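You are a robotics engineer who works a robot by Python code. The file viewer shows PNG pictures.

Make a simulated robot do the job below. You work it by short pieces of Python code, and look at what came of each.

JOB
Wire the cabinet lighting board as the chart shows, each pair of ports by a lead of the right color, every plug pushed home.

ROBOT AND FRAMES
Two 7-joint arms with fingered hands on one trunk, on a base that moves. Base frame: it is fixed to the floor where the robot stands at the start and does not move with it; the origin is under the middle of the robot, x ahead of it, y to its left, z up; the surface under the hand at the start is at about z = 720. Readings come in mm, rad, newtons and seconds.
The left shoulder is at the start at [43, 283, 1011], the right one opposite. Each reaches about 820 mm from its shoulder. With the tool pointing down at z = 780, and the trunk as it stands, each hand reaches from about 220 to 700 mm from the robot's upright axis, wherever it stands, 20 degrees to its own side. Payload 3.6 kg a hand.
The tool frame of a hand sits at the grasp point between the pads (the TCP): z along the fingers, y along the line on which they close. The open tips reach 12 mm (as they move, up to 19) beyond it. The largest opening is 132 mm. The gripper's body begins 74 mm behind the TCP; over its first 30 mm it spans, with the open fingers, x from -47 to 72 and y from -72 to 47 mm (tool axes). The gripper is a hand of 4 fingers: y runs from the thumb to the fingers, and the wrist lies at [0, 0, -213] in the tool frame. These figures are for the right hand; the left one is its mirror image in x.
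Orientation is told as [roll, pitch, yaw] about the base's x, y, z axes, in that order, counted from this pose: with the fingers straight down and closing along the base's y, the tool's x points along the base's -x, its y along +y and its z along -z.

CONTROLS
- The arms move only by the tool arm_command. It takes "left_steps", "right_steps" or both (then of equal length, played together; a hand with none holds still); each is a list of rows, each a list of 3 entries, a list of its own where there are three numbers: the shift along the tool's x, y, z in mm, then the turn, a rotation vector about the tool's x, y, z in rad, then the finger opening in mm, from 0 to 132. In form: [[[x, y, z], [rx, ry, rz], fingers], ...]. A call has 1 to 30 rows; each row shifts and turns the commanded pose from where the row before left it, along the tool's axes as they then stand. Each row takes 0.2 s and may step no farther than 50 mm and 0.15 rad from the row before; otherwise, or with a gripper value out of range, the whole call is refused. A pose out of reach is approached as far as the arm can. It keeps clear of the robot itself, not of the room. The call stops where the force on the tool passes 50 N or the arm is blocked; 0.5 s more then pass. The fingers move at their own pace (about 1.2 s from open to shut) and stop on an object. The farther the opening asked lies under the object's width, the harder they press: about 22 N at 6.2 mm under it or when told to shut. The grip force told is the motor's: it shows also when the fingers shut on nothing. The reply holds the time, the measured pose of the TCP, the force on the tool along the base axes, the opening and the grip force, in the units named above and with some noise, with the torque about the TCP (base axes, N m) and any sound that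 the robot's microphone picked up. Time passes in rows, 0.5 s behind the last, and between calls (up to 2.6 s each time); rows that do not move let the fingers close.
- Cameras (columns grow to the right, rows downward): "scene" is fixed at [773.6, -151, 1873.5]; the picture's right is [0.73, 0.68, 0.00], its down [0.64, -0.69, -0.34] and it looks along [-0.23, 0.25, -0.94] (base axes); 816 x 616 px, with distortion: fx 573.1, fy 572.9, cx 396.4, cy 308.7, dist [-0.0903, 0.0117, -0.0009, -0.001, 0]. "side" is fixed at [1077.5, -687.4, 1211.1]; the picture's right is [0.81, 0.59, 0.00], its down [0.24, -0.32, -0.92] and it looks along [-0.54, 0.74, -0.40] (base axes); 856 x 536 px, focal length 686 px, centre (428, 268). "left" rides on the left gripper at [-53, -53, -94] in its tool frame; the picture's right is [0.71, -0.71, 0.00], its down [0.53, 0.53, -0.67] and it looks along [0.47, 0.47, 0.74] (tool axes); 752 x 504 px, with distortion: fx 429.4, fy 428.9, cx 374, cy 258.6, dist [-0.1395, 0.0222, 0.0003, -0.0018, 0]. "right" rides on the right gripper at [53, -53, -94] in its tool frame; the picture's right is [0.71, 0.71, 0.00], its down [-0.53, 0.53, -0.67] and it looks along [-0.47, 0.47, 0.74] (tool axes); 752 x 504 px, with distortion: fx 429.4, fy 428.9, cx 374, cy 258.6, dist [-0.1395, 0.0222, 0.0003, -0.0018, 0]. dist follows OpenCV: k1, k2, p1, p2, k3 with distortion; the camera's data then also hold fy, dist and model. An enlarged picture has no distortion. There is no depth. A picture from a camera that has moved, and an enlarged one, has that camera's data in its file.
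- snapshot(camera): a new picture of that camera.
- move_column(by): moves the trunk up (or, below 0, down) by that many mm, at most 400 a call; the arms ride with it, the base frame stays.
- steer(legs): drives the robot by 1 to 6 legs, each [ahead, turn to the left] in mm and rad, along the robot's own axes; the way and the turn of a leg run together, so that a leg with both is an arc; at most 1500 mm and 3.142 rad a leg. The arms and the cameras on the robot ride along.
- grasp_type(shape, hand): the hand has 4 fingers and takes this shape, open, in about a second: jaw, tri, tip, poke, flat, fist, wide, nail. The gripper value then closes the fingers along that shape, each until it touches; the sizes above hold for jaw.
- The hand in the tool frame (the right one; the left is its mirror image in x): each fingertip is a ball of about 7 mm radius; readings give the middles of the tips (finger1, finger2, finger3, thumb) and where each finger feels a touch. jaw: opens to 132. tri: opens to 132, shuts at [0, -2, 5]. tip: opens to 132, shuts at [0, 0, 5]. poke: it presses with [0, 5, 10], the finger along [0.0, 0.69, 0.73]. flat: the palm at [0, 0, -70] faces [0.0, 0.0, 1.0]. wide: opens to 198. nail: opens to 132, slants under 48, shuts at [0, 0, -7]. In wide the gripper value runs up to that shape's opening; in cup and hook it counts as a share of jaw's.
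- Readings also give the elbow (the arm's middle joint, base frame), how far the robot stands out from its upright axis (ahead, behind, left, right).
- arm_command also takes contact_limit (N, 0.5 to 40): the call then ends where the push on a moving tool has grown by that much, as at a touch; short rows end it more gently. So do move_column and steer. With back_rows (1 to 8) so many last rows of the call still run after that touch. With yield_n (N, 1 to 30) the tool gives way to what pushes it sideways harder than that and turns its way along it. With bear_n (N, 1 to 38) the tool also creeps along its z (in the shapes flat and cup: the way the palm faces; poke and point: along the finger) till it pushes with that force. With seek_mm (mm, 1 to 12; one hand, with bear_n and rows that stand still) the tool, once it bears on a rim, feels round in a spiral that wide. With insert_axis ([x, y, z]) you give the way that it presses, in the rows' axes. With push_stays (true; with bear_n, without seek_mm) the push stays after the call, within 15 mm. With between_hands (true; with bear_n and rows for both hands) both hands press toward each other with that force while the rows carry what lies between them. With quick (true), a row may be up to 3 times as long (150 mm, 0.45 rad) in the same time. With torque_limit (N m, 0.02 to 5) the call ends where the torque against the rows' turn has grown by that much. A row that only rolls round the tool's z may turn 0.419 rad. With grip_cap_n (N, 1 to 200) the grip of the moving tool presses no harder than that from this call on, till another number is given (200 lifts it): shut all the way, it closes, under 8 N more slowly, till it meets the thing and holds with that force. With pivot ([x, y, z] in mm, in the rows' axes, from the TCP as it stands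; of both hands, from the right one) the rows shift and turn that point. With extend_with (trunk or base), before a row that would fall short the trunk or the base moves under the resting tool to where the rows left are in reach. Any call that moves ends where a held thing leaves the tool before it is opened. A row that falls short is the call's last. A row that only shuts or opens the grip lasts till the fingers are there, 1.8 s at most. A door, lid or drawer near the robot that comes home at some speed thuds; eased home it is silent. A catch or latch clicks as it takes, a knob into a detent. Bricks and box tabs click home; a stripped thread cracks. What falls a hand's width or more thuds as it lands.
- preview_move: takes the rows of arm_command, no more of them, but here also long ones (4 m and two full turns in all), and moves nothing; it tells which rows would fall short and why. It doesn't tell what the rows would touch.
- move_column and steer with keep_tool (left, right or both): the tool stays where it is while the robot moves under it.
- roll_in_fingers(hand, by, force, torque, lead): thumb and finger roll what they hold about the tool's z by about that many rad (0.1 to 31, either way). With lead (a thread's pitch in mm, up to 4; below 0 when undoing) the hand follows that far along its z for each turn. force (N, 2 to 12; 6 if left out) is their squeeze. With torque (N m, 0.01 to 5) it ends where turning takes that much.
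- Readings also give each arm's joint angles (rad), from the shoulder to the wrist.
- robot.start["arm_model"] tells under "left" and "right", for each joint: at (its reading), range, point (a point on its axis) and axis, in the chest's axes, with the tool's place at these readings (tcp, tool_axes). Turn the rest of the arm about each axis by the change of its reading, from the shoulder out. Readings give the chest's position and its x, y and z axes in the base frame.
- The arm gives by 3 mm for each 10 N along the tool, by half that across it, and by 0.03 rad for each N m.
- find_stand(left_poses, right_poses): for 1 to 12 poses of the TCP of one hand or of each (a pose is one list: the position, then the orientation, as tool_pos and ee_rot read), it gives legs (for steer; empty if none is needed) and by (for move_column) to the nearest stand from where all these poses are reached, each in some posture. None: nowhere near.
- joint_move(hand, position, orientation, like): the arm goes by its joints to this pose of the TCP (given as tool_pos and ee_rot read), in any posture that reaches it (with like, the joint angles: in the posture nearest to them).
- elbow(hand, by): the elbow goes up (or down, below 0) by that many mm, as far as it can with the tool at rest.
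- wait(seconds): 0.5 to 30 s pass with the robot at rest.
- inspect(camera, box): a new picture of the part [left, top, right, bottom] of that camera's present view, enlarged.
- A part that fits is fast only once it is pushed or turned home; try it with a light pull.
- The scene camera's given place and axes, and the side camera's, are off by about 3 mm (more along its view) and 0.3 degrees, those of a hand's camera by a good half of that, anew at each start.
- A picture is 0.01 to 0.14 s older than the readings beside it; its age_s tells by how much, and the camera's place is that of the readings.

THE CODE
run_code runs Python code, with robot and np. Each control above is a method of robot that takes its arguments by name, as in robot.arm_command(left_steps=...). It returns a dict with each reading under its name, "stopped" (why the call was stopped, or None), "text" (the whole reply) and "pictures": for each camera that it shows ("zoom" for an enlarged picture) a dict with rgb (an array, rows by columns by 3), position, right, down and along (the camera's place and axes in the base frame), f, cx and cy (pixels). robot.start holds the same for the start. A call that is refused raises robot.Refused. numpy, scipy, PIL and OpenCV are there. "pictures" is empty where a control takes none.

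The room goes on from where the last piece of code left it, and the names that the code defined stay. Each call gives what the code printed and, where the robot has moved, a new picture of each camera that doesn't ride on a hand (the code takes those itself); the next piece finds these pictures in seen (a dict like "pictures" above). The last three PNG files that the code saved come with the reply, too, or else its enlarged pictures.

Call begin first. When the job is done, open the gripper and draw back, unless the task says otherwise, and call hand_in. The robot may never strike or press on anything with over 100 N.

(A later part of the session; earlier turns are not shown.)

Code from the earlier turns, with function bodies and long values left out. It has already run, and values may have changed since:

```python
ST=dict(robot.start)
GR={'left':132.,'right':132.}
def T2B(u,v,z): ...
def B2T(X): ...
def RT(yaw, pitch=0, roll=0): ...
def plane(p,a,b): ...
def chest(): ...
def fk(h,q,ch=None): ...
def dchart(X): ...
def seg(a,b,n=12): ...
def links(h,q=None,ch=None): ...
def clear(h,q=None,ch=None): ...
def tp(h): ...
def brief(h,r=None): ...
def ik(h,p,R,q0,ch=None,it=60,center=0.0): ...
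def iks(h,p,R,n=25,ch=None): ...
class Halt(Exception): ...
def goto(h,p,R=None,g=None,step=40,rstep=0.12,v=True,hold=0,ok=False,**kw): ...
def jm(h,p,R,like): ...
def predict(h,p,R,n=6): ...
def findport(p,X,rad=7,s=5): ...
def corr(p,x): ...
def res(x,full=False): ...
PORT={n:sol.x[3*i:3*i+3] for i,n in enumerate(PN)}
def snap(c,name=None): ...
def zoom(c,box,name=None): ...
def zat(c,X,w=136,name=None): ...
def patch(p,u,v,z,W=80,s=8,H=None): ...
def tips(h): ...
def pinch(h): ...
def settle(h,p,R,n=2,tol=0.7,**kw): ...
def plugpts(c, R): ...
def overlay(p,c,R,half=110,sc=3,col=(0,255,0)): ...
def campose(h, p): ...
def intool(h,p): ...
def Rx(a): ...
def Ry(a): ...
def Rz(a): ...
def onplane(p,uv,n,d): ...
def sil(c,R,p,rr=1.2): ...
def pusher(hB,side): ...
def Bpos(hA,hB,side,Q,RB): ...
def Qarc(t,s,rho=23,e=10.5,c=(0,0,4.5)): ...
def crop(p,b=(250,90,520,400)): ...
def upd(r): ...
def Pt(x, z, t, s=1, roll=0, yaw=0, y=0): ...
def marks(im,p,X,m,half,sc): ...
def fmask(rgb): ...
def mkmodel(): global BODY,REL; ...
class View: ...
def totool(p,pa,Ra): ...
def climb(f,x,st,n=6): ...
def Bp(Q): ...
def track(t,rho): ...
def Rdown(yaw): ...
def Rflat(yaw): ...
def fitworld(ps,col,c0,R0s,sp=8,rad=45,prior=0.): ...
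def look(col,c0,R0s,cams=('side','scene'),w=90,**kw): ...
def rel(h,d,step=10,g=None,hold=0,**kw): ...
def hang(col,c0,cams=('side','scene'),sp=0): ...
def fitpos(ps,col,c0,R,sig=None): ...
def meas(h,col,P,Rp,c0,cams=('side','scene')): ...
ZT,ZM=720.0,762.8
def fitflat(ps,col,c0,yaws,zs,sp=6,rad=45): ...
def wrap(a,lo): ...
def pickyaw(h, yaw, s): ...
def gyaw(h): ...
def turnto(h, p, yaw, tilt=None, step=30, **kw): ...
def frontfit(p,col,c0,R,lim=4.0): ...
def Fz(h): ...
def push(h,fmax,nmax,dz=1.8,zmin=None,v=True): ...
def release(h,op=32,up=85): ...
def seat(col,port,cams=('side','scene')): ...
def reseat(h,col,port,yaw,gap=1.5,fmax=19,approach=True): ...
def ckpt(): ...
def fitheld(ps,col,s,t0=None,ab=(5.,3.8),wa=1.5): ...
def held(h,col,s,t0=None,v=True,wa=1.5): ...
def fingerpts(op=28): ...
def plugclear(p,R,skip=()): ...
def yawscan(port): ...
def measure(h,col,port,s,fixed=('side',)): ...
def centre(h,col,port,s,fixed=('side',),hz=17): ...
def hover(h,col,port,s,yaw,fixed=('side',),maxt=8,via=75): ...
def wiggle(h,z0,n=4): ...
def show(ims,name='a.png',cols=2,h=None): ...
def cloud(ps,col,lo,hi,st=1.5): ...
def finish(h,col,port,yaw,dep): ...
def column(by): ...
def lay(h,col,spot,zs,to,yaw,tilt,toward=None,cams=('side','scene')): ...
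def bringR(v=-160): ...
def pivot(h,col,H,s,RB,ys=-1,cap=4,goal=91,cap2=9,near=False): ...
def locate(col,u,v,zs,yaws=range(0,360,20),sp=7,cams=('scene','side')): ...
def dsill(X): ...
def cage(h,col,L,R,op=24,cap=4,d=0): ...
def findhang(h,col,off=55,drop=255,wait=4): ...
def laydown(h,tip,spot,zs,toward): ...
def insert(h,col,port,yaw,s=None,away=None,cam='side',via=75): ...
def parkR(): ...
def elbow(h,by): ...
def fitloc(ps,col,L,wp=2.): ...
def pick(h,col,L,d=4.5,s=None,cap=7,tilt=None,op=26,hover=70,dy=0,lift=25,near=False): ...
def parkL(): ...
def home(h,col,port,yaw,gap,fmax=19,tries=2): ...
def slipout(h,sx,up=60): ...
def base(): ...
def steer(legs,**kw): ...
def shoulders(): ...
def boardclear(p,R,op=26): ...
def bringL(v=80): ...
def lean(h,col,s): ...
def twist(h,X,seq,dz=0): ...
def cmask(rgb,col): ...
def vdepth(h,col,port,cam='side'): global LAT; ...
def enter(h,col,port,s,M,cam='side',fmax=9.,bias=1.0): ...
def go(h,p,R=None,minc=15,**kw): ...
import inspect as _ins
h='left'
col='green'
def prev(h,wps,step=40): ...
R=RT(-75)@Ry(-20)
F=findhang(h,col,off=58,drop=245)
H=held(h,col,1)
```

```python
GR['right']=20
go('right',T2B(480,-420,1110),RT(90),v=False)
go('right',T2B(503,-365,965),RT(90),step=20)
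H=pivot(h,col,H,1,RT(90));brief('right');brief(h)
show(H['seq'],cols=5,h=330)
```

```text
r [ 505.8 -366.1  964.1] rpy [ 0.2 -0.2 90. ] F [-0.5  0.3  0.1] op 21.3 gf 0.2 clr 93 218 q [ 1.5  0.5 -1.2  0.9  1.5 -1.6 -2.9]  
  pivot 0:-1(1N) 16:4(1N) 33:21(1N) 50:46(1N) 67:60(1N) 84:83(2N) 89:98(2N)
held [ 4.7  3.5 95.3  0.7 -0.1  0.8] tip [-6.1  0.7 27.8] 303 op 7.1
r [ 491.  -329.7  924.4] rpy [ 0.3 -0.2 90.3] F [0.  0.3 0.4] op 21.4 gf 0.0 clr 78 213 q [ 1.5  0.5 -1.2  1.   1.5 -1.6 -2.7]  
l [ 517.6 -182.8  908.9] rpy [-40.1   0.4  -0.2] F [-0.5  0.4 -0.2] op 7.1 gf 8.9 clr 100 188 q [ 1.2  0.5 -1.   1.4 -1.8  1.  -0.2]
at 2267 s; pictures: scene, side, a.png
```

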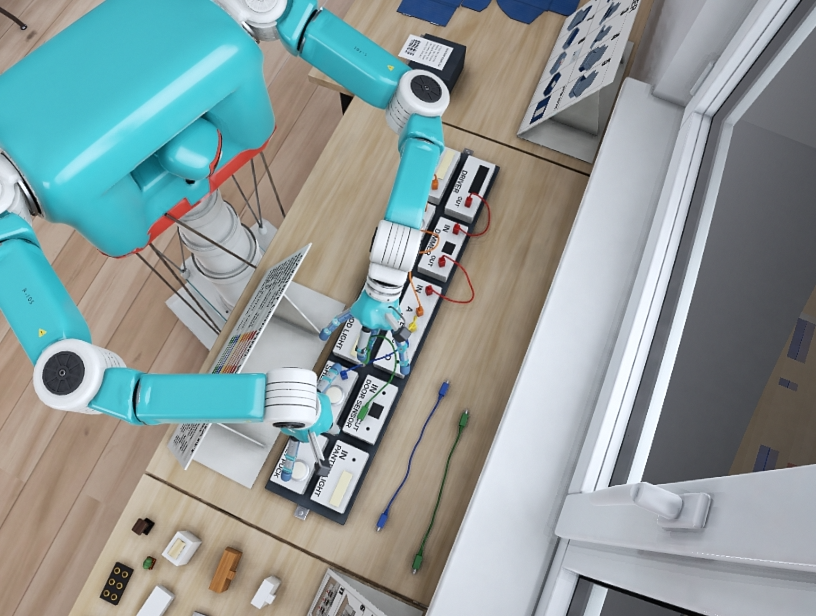

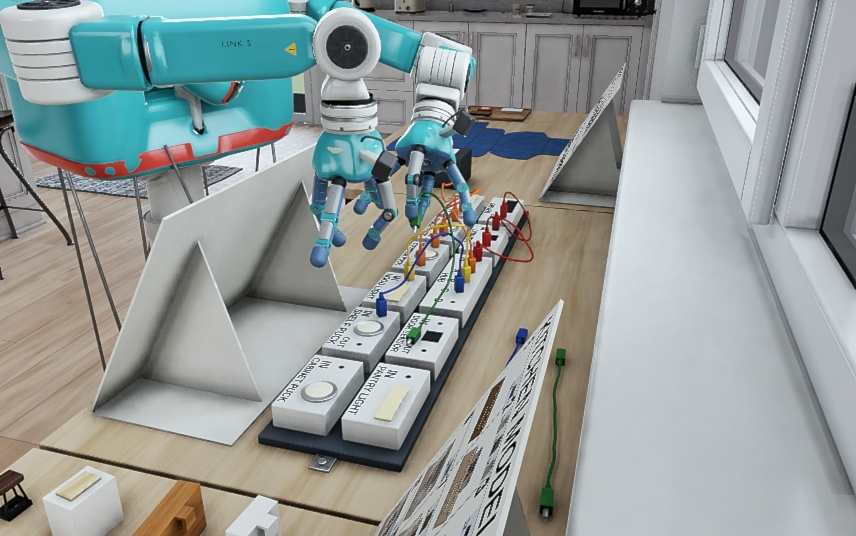

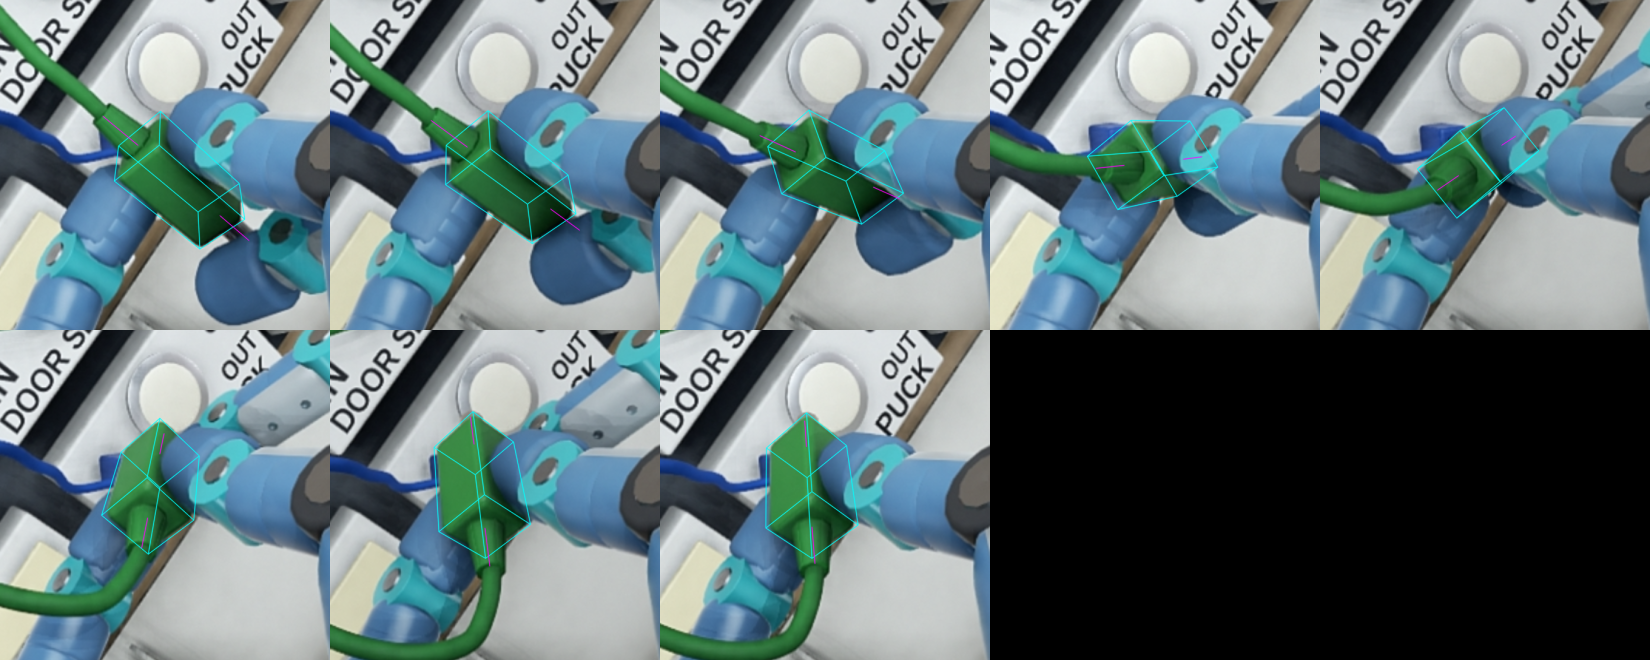

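```python
go('right',T2B(490,-400,1010),RT(90),step=25,v=False);go('right',T2B(430,-470,1110),RT(90),v=False)
go(h,T2B(560,-190,895),RT(20)@Rx(20),step=8,rstep=0.07,v=False)
go(h,T2B(582,-170,865),RT(58),step=8,rstep=0.07)
H=held(h,col,1,90)
show([zat('side',T2B(540,-190,820),240),zat('scene',T2B(540,-200,820),190)]+H['ims'])
```

```text
l [ 576.8 -175.3  870.1] rpy [-3.3  0.9 51.3] F [ 0.6  0.4 -0.2] op 7.1 gf 9.0 clr 89 98 q [ 1.6 -0.  -1.1  0.3 -1.8  1.4  0.2]  SHORT
Traceback (most recent call last):
  File "code195", line 3, in <module>
    go(h,T2B(582,-170,865),RT(58),step=8,rstep=0.07)
    ~~^^^^^^^^^^^^^^^^^^^^^^^^^^^^^^^^^^^^^^^^^^^^^^
  File "code175", line 7, in go
    return goto(h,p,R,**kw)
  File "code18", line 13, in goto
    if bad: raise Halt(r['text'][-500:])
            ^^^^^^^^^^^^^^^^^^^^^^^^^^^^
Halt: 0.2, -8.3], [0.1, 16.3, 5.3], [-96.3, 0.5, -9.1], [0.7, -16.8, 5.0]]
right_joint angles: [1.702, 0.895, -1.126, 1.005, 1.649, -1.895, -2.993]
right_elbow: [311.4, -401.8, 1229.8]
left joints allow a turn about the tool's z of: [3.142, -0.349]
trunk travel left (down, up): [-404.0, 272.0]
robot x, y, heading: [-4.5, 10.4, -0.015]
stands out: [698.0, 258.0, 356.0, 475.0]
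chest position: [2.2, 9.7, 1127.0]
chest axes: [[0.9992, -0.0141, -0.0375], [0.0141, 0.9999, 0.0005], [0.0375, -0.0011, 0.9993]]
at 2274 s; pictures: scene, side
```

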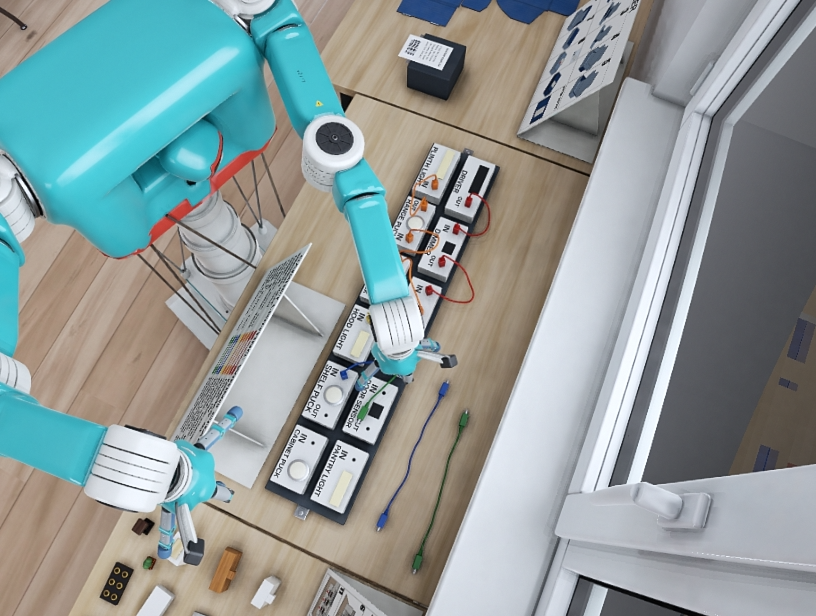

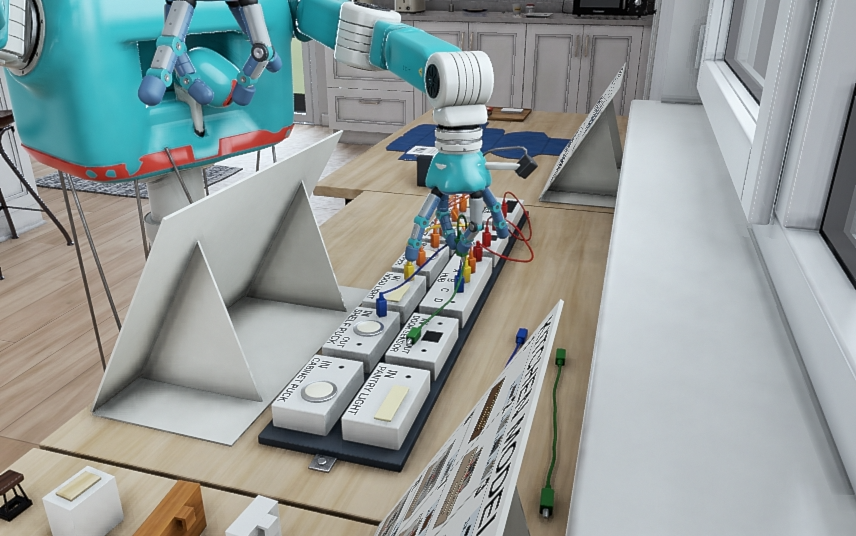

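```python
go(h,T2B(570,-155,868),RT(58),step=6,rstep=0.06)
H=held(h,col,1,90)
print(shoulders());print(clear('left'),clear('right'))
P=PORT['HUB_D'];W=B2T(P)+[0,0,20+213]
for dz in(0,-40,-70): print(dz,np.linalg.norm(W-shoulders()[0]-[0,0,dz]))
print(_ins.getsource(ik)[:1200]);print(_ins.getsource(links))
show([zat('side',T2B(540,-190,820),240),zat('scene',T2B(540,-200,820),190)]+H['ims'])
```

```text
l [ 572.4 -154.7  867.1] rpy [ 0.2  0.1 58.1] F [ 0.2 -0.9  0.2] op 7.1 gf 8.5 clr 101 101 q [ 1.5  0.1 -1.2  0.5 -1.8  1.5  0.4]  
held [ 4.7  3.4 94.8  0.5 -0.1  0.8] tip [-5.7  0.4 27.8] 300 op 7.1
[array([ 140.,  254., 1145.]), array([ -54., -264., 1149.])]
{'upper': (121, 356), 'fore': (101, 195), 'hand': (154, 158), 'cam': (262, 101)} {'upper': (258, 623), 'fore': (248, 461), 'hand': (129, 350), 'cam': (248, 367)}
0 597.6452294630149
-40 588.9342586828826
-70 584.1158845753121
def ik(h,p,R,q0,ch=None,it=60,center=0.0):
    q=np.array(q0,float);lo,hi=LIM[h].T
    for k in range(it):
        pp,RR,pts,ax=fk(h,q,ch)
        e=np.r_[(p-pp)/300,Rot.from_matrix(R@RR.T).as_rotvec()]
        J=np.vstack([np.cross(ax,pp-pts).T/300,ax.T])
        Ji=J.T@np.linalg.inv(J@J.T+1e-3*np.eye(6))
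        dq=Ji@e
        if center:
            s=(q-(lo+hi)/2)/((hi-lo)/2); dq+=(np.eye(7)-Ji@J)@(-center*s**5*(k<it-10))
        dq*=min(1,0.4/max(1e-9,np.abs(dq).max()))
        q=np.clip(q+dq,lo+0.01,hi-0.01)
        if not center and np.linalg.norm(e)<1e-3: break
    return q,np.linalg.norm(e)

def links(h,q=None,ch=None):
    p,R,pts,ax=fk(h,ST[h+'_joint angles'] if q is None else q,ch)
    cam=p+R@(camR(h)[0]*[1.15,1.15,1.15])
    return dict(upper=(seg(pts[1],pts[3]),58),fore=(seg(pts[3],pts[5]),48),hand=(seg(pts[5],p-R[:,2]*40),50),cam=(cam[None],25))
at 2275 s; pictures: scene, side, a.png
```

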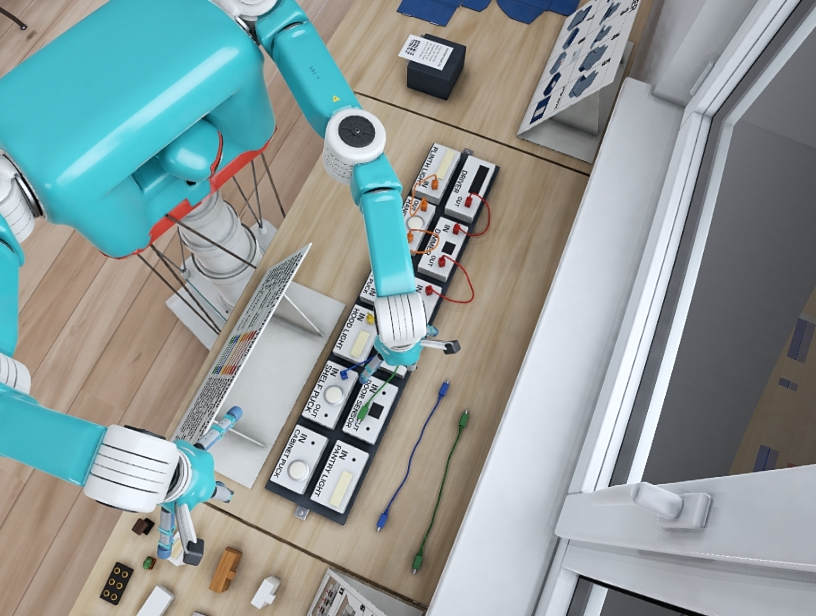

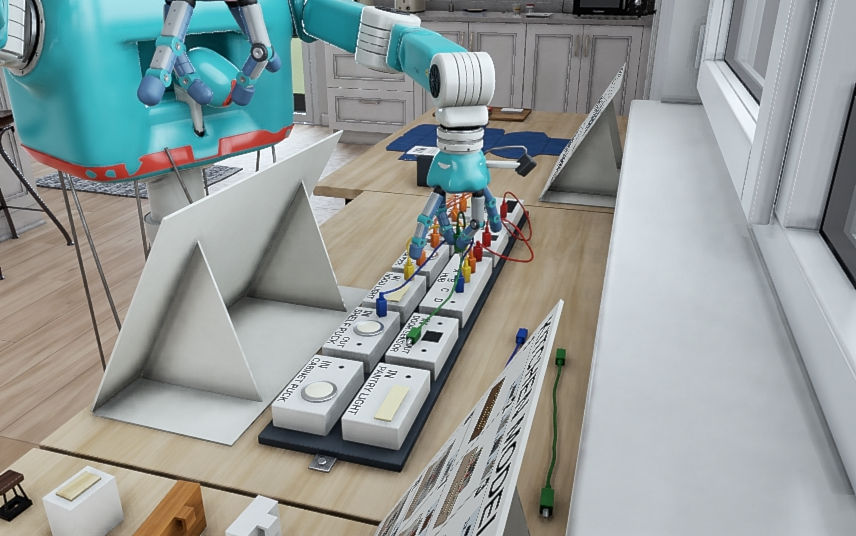

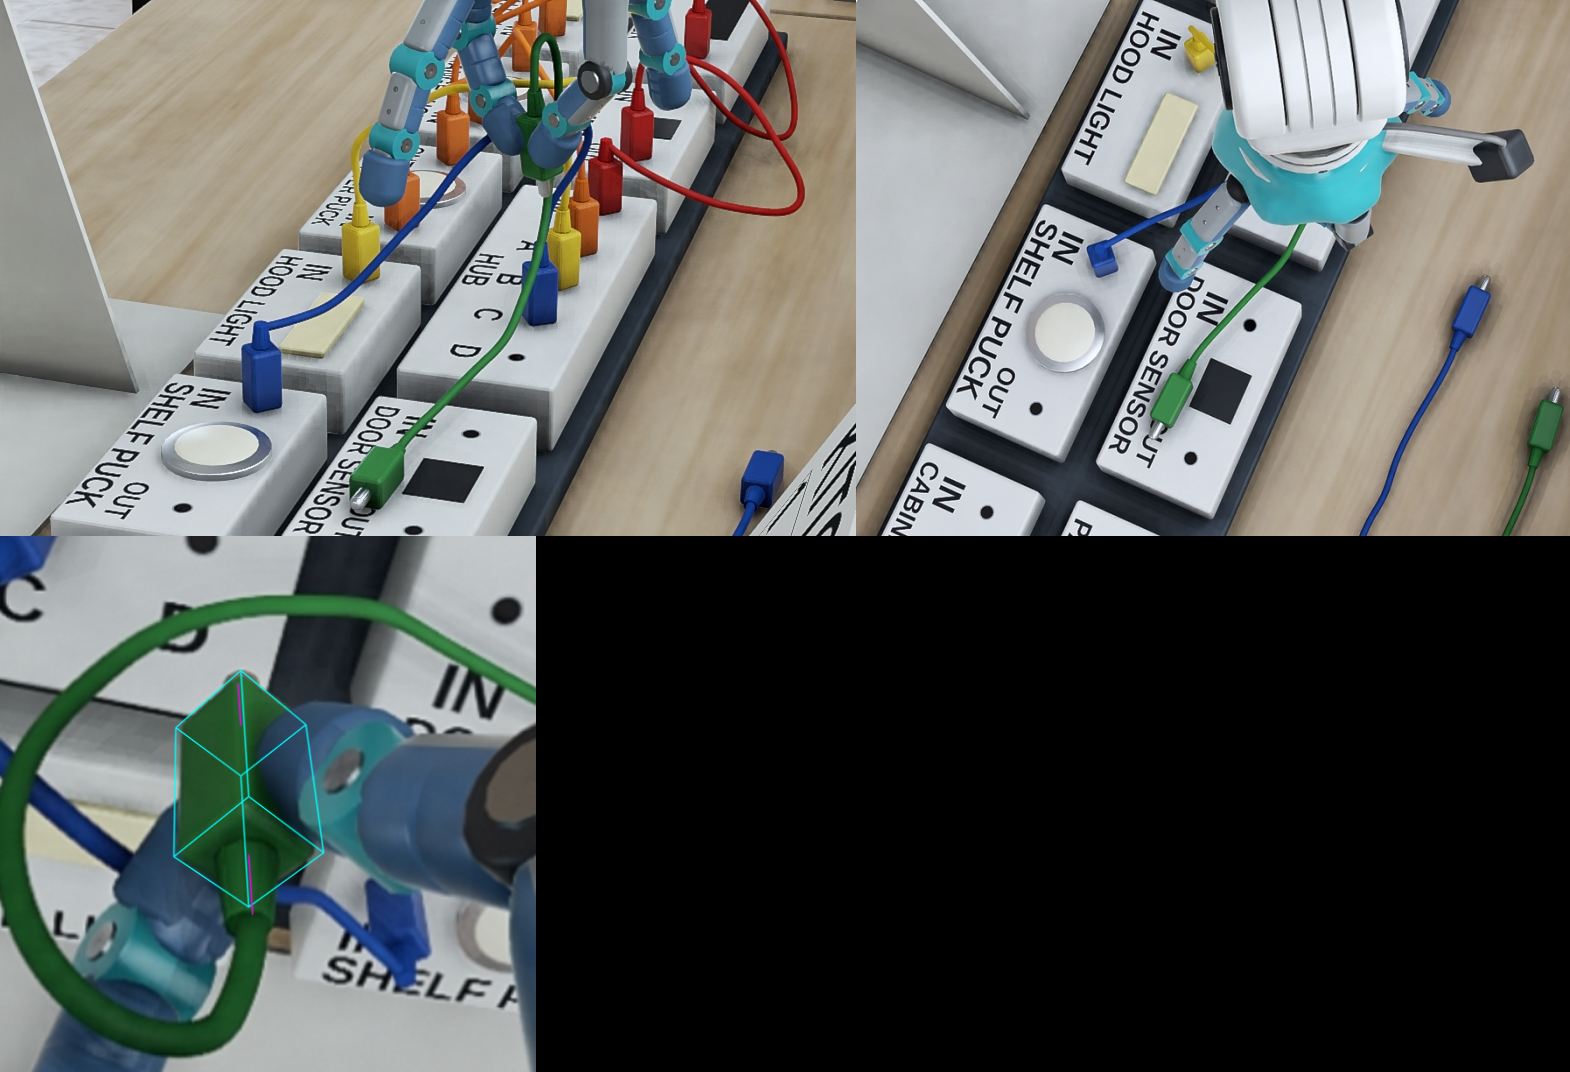

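```python
upd(robot.move_column(by=-45,keep_tool='left'));brief(h);brief('right');print(shoulders())
go(h,T2B(566,-155,888),RT(45),step=6,rstep=0.06,v=False)
turnto(h,T2B(568,-155,888),-56,None,step=6,rstep=0.07);brief(h)
H=held(h,col,1,90)
show([zat('side',T2B(540,-190,820),240),zat('scene',T2B(540,-200,820),190)]+H['ims'])
```

```text
l [ 571.3 -155.2  869.2] rpy [ 0.2  0.1 58.1] F [-0.2 -0.5  1. ] op 7.1 gf 8.8 clr 101 102 q [ 1.5  0.1 -1.1  0.5 -1.8  1.5  0.5]  SHORT
r [ 429.6 -470.9 1086.7] rpy [ 0.2  0.2 89.6] F [ 0.4 -1.1 -0.5] op 21.4 gf 0.0 clr 107 339 q [ 1.6  0.8 -0.8  1.   1.4 -2.  -3. ]  SHORT
[array([ 141.,  255., 1137.]), array([ -53., -264., 1138.])]
l [ 568.2 -155.6  888.2] rpy [ -0.2   0.1 -56. ] F [ 0.5  0.6 -0.1] op 7.1 gf 8.7 clr 115 161 q [ 1.6  0.2 -1.2  0.6 -1.7  1.5 -1.5]  
held [ 4.8  3.6 94.2  0.6 -1.1  0.7] tip [-5.6  0.5 28. ] 293 op 7.1
at 2285 s; pictures: scene, side, a.png
```

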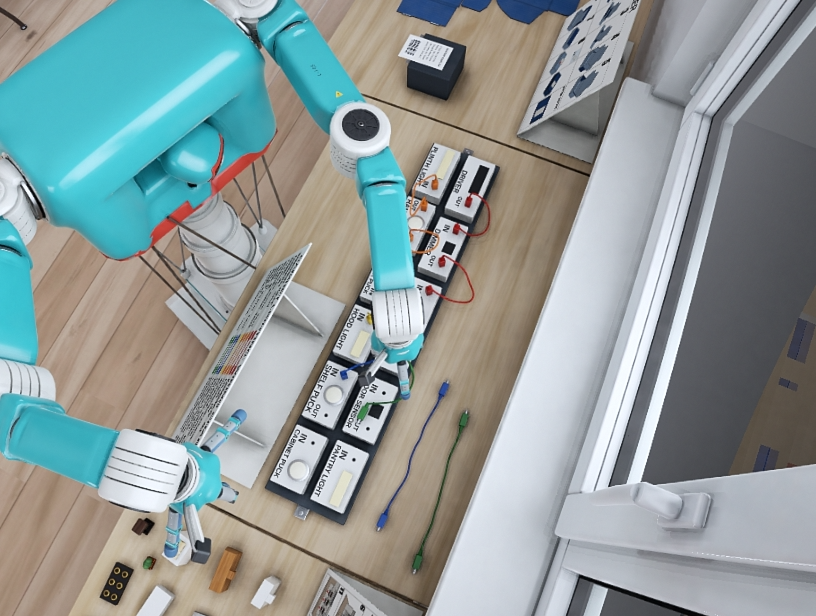

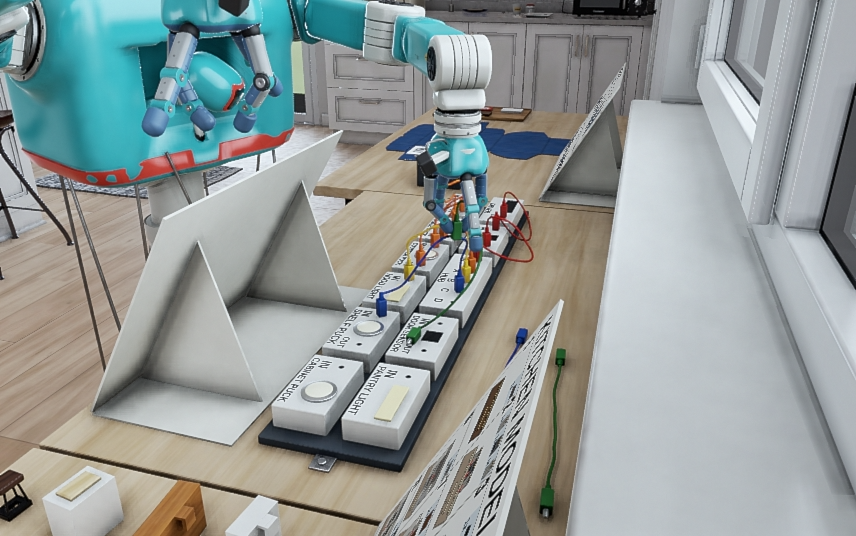

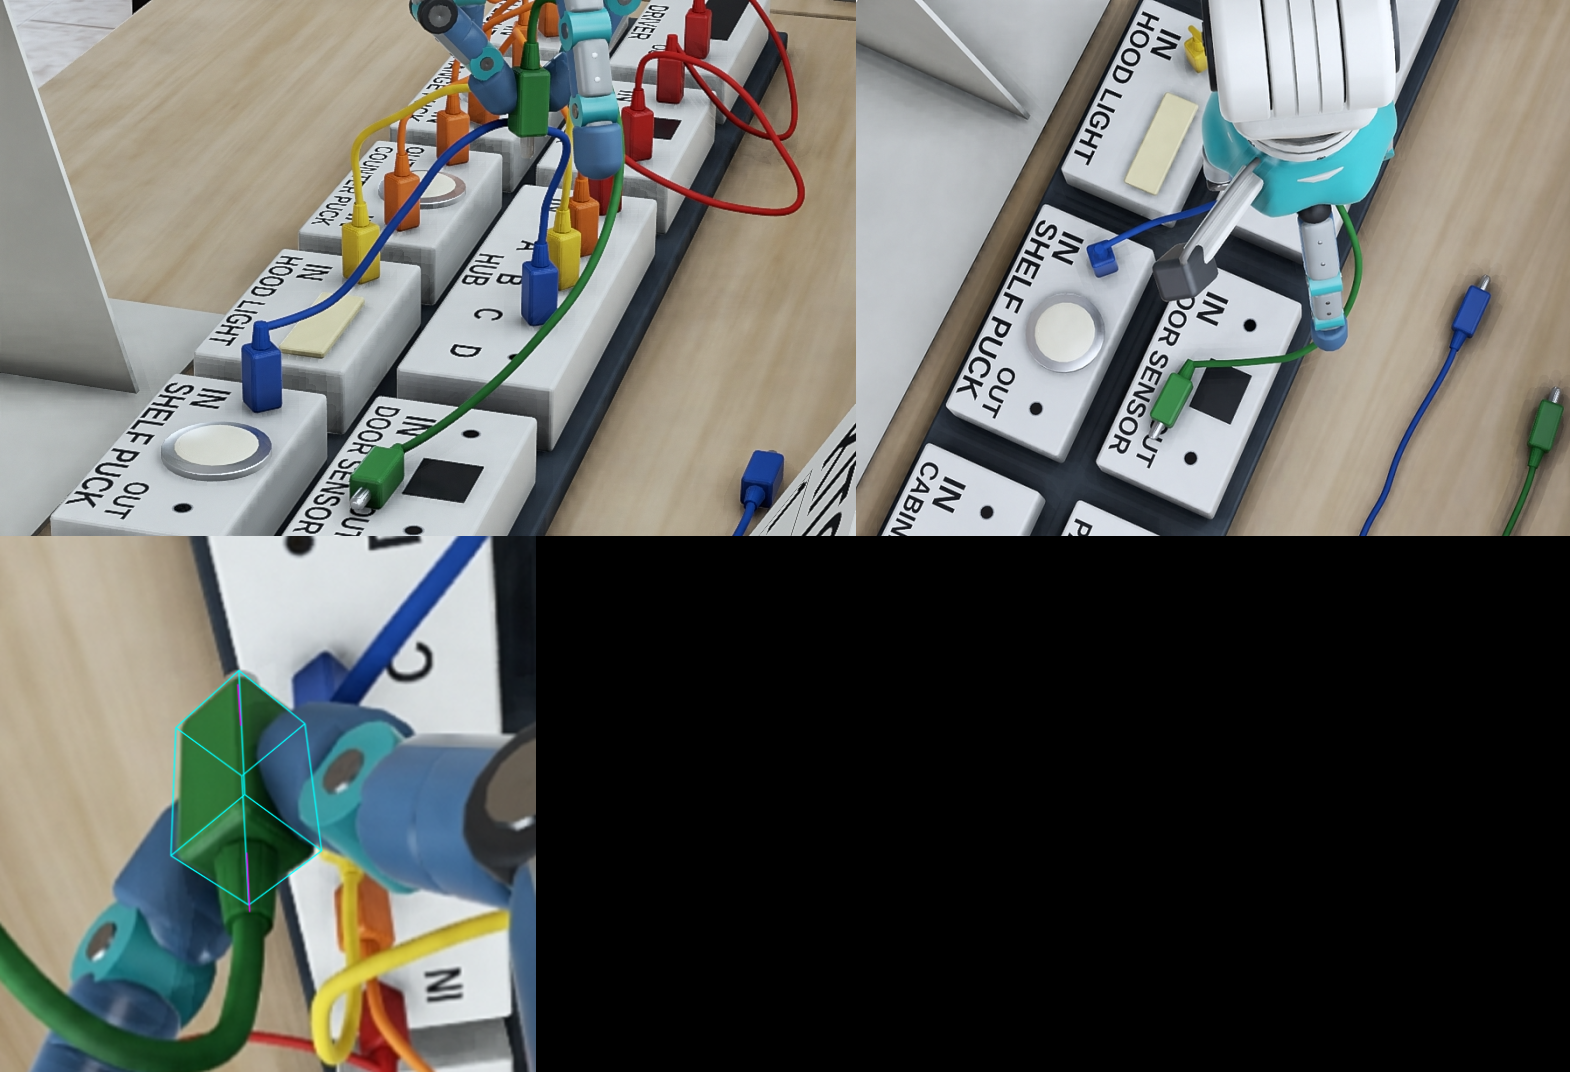

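```python
upd(robot.move_column(by=-35,keep_tool='left'));print(ST['text'][:300]);brief(h);brief('right');print(shoulders())
go(h,T2B(570,-150,840),RT(-57),step=6,contact_limit=4)
H=held(h,col,1,90)
show([zat('side',T2B(540,-190,820),240),zat('scene',T2B(540,-200,820),190),snap(h)])
```

```text
clock: 2285.9
left_tool_pos: [587.4, 45.4, 887.8]
left_ee_rot: [-0.005, 0.001, -0.642]
left_contact_force: [0.0, -0.2, -0.8]
left_torque: [0.0, -0.01, 0.01]
left_opening: 7.1
left_grasp_force: 8.7
left_shape: tip
left_fingertips: [[-76.8, 0.0, 4.1], [0.0, 7.5, 4.1], [76.4, -0.1, 3.9], [-0.7, -6.7, 5
l [ 568.3 -155.3  887.8] rpy [ -0.3   0.1 -56.5] F [-0.1 -0.2 -0.8] op 7.1 gf 8.7 clr 113 161 q [ 1.6  0.2 -1.2  0.6 -1.7  1.6 -1.5]  
r [ 429.7 -470.9 1051.8] rpy [ 0.2  0.2 89.6] F [-0.   0.5  0.1] op 21.4 gf 0.1 clr 78 324 q [ 1.6  0.9 -0.8  1.1  1.4 -2.  -3. ]  
[array([ 145.,  253., 1106.]), array([ -49., -265., 1105.])]
l [ 568.8 -149.5  839.7] rpy [ -0.1  -0.1 -56.5] F [-0.2 -0.7  0. ] op 7.1 gf 8.9 clr 96 159 q [ 1.5  0.2 -1.2  0.7 -1.7  1.5 -1.5]  
held [ 4.8  3.5 94.5  0.6 -1.6  0.7] tip [-5.7  0.6 27.9] 293 op 7.1
at 2288 s; pictures: scene, side, a.png
```

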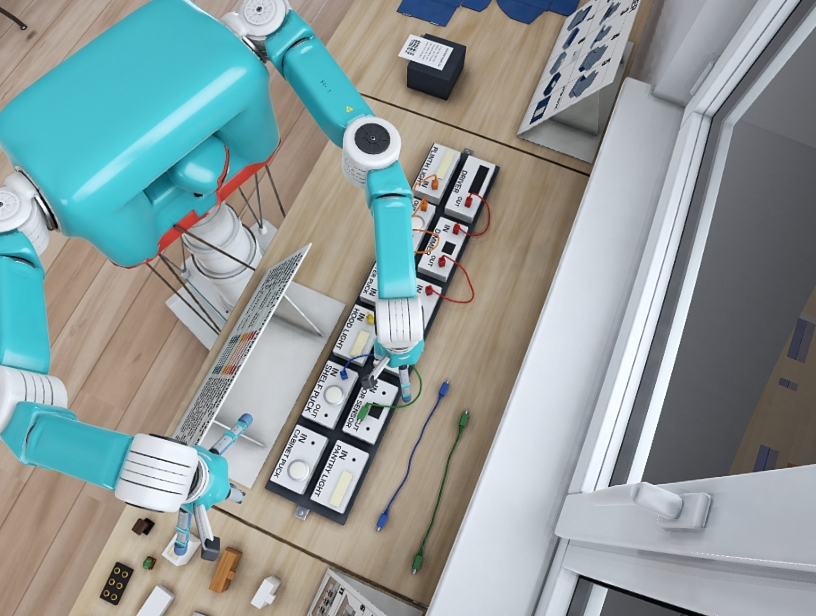

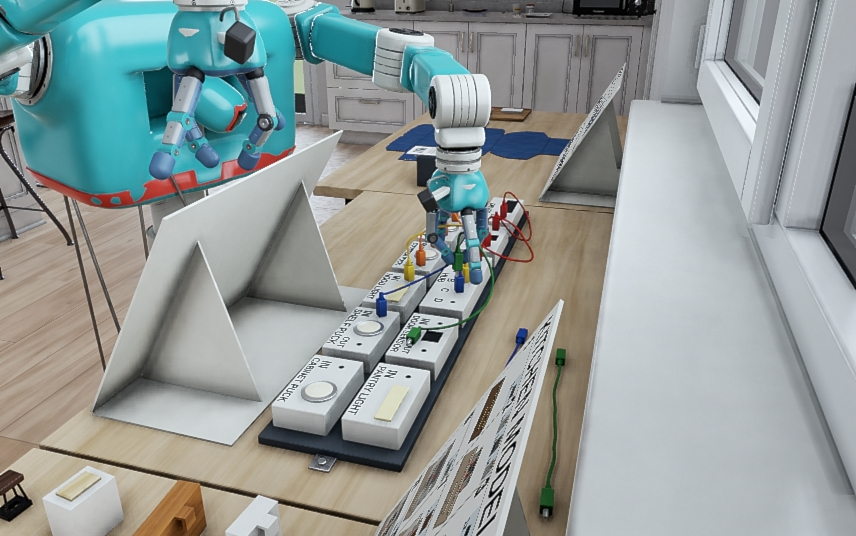

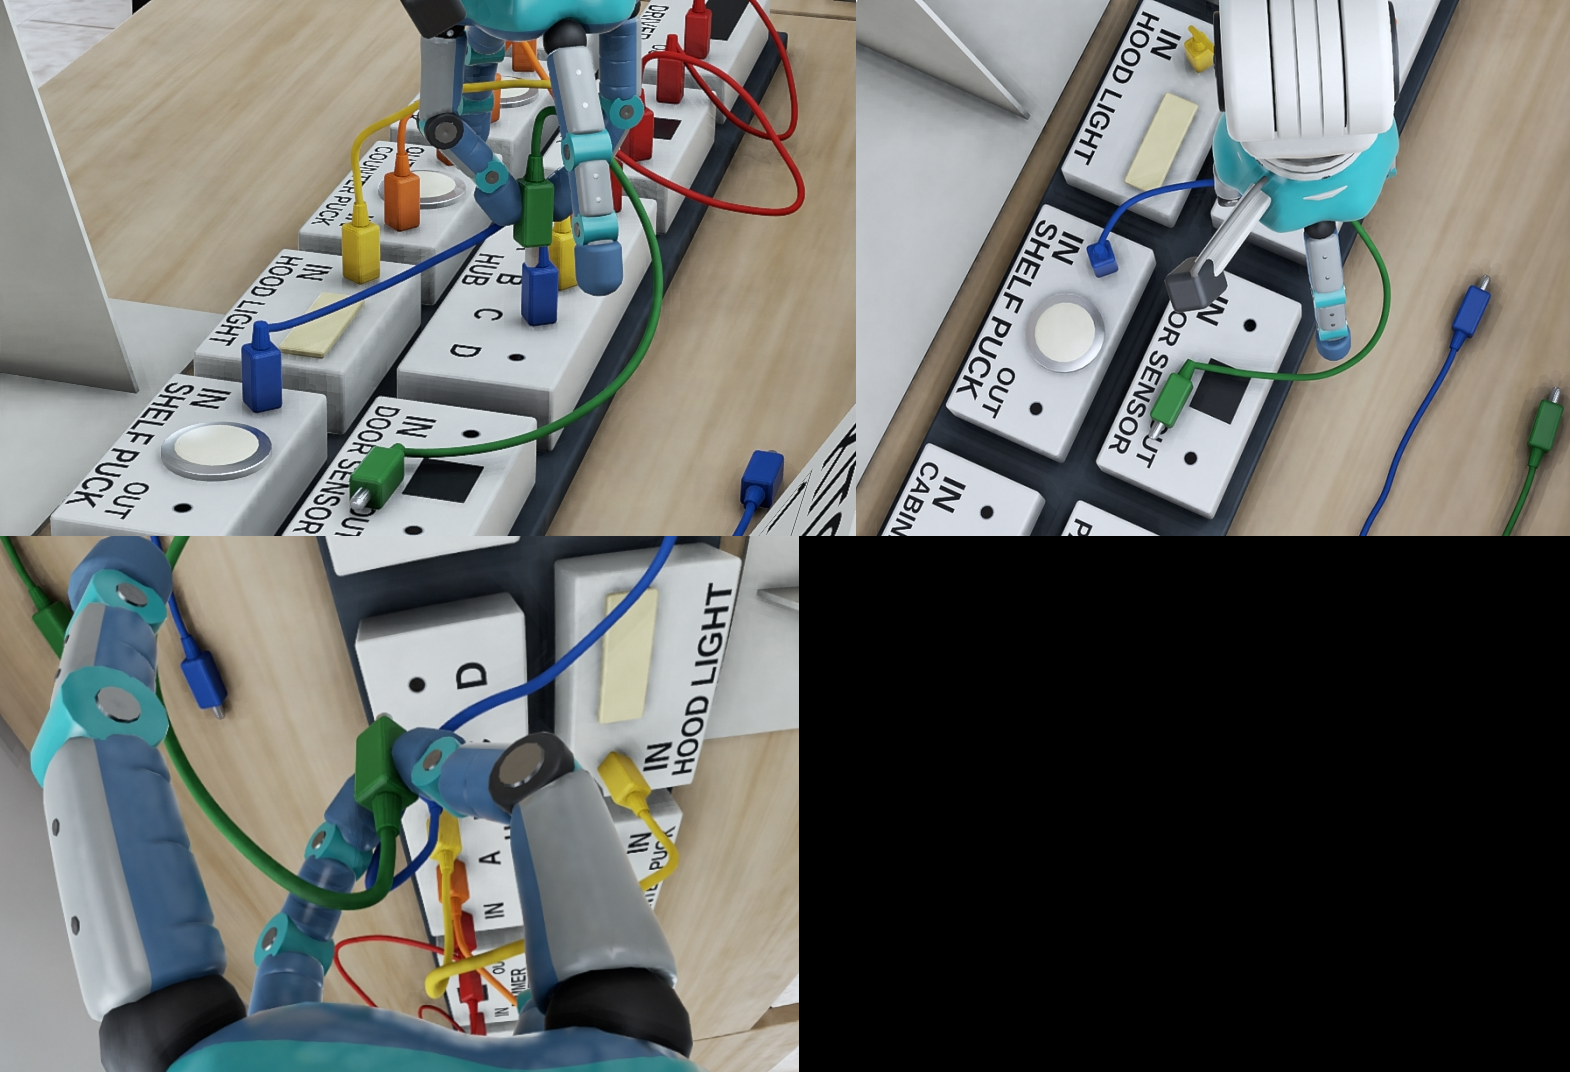

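```python
M=hover(h,col,'HUB_D',1,-57,via=35);brief(h)
print({k:v for k,v in M.items() if k not in('ims',)} if isinstance(M,dict) else M)
show(M['ims']+[zat('side',T2B(550,-150,800),150),snap(h)],cols=2,h=500)
```

```text
e [ 1.1  1.3 17.7] | pose [-0.1  1.4 19. ] hand 1.4 side [ 1.2 -1.6] 0.98 0.00 | [ 4.3  3.6 94.2] ax [-0.  1.]
  e [ 0.4 -0.  17.8] | pose [ 0.2  0.1 18.8] hand 0.2 side [ 0.2 -1.3] 0.98 0.00 | [ 4.3  3.6 94.5] ax [0. 0.]
l [ 561.3 -138.   809.8] rpy [  0.3   4.8 -56.8] F [ 0.6 -0.5  0.5] op 7.1 gf 9.0 clr 75 161 q [ 1.5  0.1 -1.2  0.5 -1.7  1.5 -1.5]  
{'e': array([ 0.4,  0.1, 17.8]), 'H': {'x': array([ 4.3,  3.6, 94.5,  0.4, -0.4,  0.6]), 'c': array([-3.9,  0.4,  4.6]), 'R': array([[-0.1, -0. , -1. ],
       [-0. ,  1. , -0. ],
       [ 1. ,  0. , -0.1]]), 'tip': array([-5.7,  0.4, 27.5]), 'score': np.float64(294.0925459718048), 'ims': [array([[[187, 176, 156],
        [187, 176, 155],
        [186, 175, 154],
        ...,
        [ 18,  23,  27],
        [ 18,  22,  26],
        [ 18,  22,  26]],

       [[187, 176, 156],
        [186, 175, 155],
        [186, 174, 154],
        ...,
        [ 18,  23,  27],
        [ 18,  22,  26],
        [ 18,  22,  26]],

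       [[186, 175, 155],
        [186, 174, 155],
        [185, 173, 154],
        ...,
        [ 17,  22,  26],
        [ 18,  22,  26],
        [ 18,  22,  26]],

       ...,

       [[194, 178, 155],
        [194, 178, 156],
        [194, 179, 157],
        ...,
        [ 93,  99, 110],
        [ 86,  94, 106],
        [ 82,  90, 103]],

       [[193, 177, 154],
        [193, 178, 155],
        [193, 178, 156],
        ...,
        [ 95, 102, 112],
        [ 88,  95, 108],
        [ 83,  91, 105]],

       [[192, 177, 153],
        [192, 177, 154],
        [193, 178, 155],
        ...,
        [ 97, 103, 114],
        [ 89,  97, 109],
        [ 84,  92, 106]]], shape=(544, 544, 3), dtype=uint8)]}}
at 2291 s; pictures: scene, side, a.png
```

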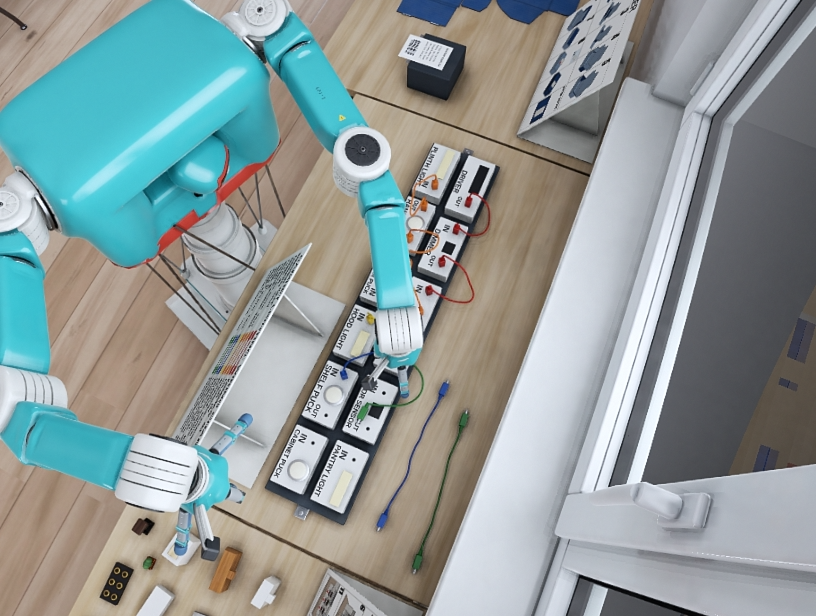

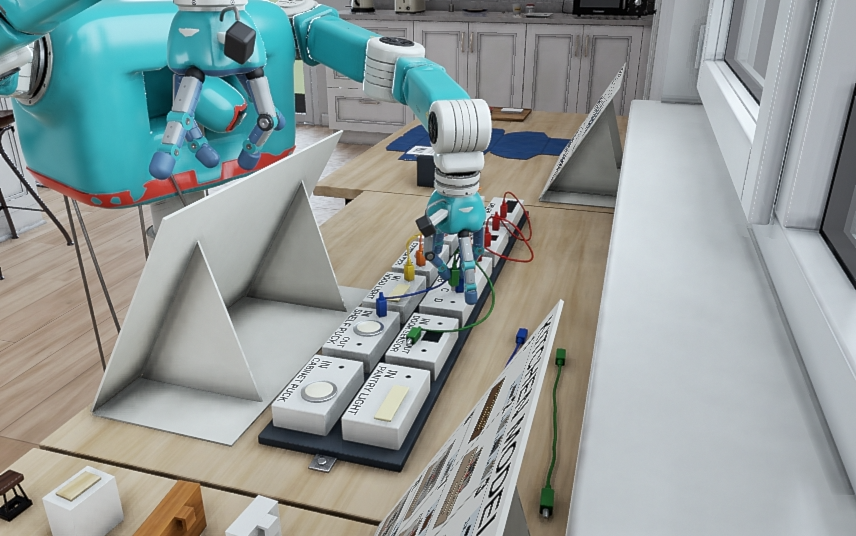

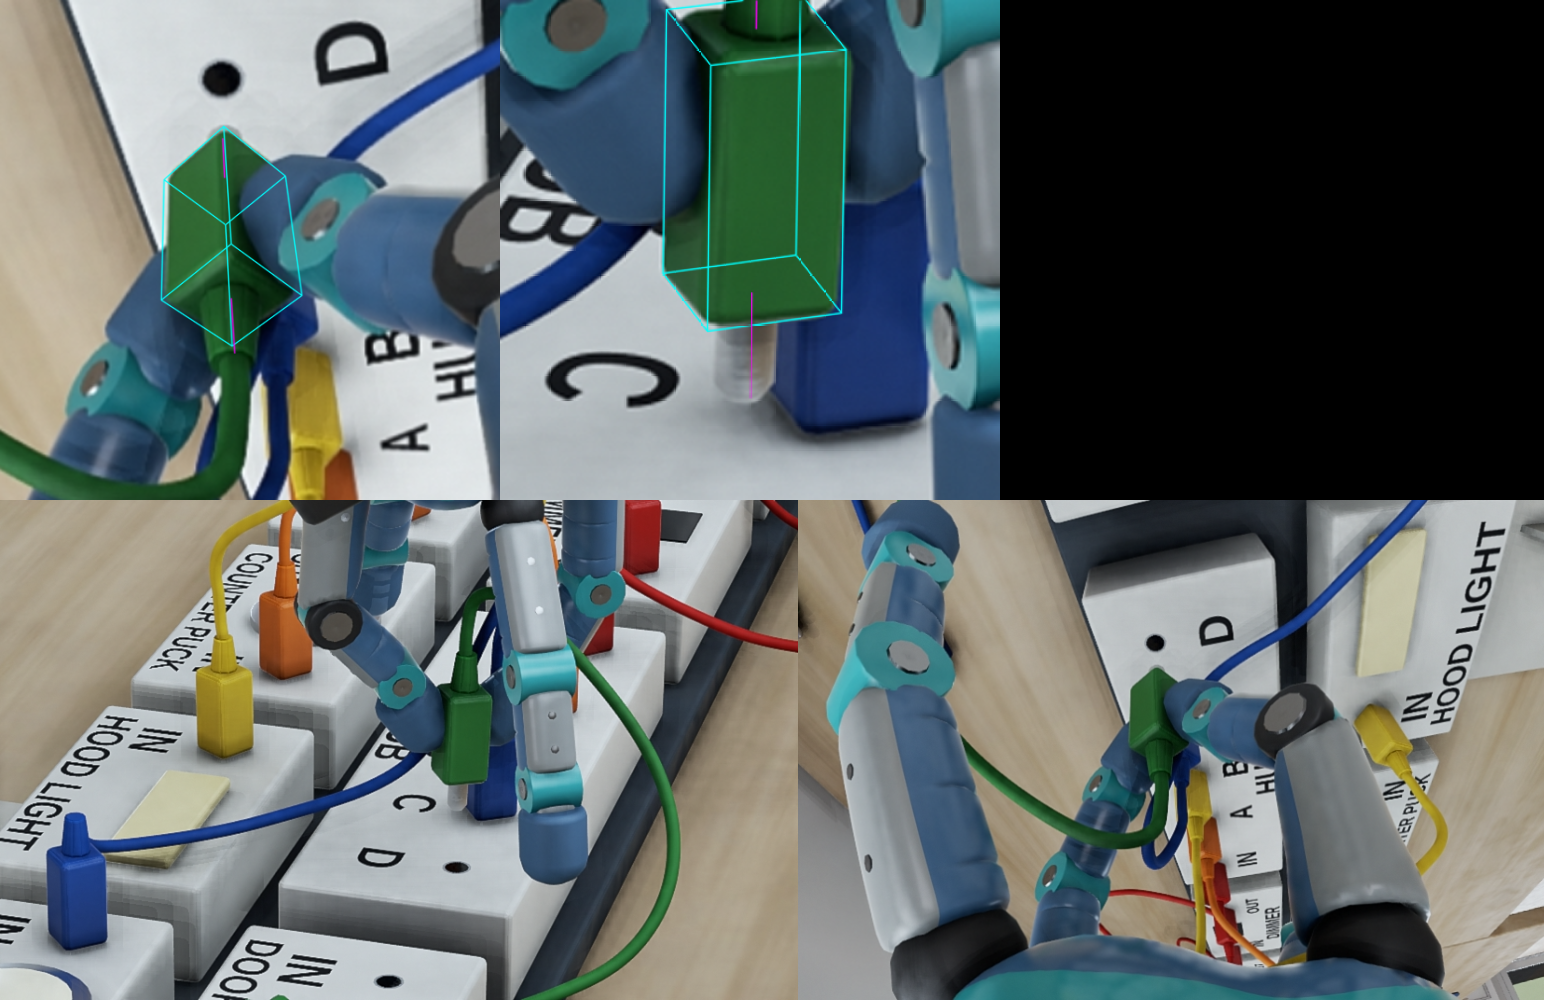

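```python
dep,ims=enter(h,col,'HUB_D',1,M);brief(h)
show(ims[-2:]+[zat('side',T2B(550,-150,800),150),snap(h)],cols=2,h=500)
```

```text
['F2.6 d2.1 lean5.4 lat1.1', 'F2.5 d2.7 lean3.9 lat0.9', 'F4.0 d2.7 lean1.5 lat0.6', 'F4.9 d3.2 lean2.2 lat0.7', 'F7.0 d3.7 lean1.6 lat0.7', 'tw', 'F6.3 d4.7 lean0.0 lat0.4']
l [ 559.6 -137.7  785. ] rpy [  0.2   4.8 -56.8] F [2.4 1.9 6.3] op 6.8 gf 17.0 clr 63 161 q [ 1.5  0.1 -1.3  0.5 -1.7  1.5 -1.6]
at 2303 s; pictures: scene, side, a.png
```

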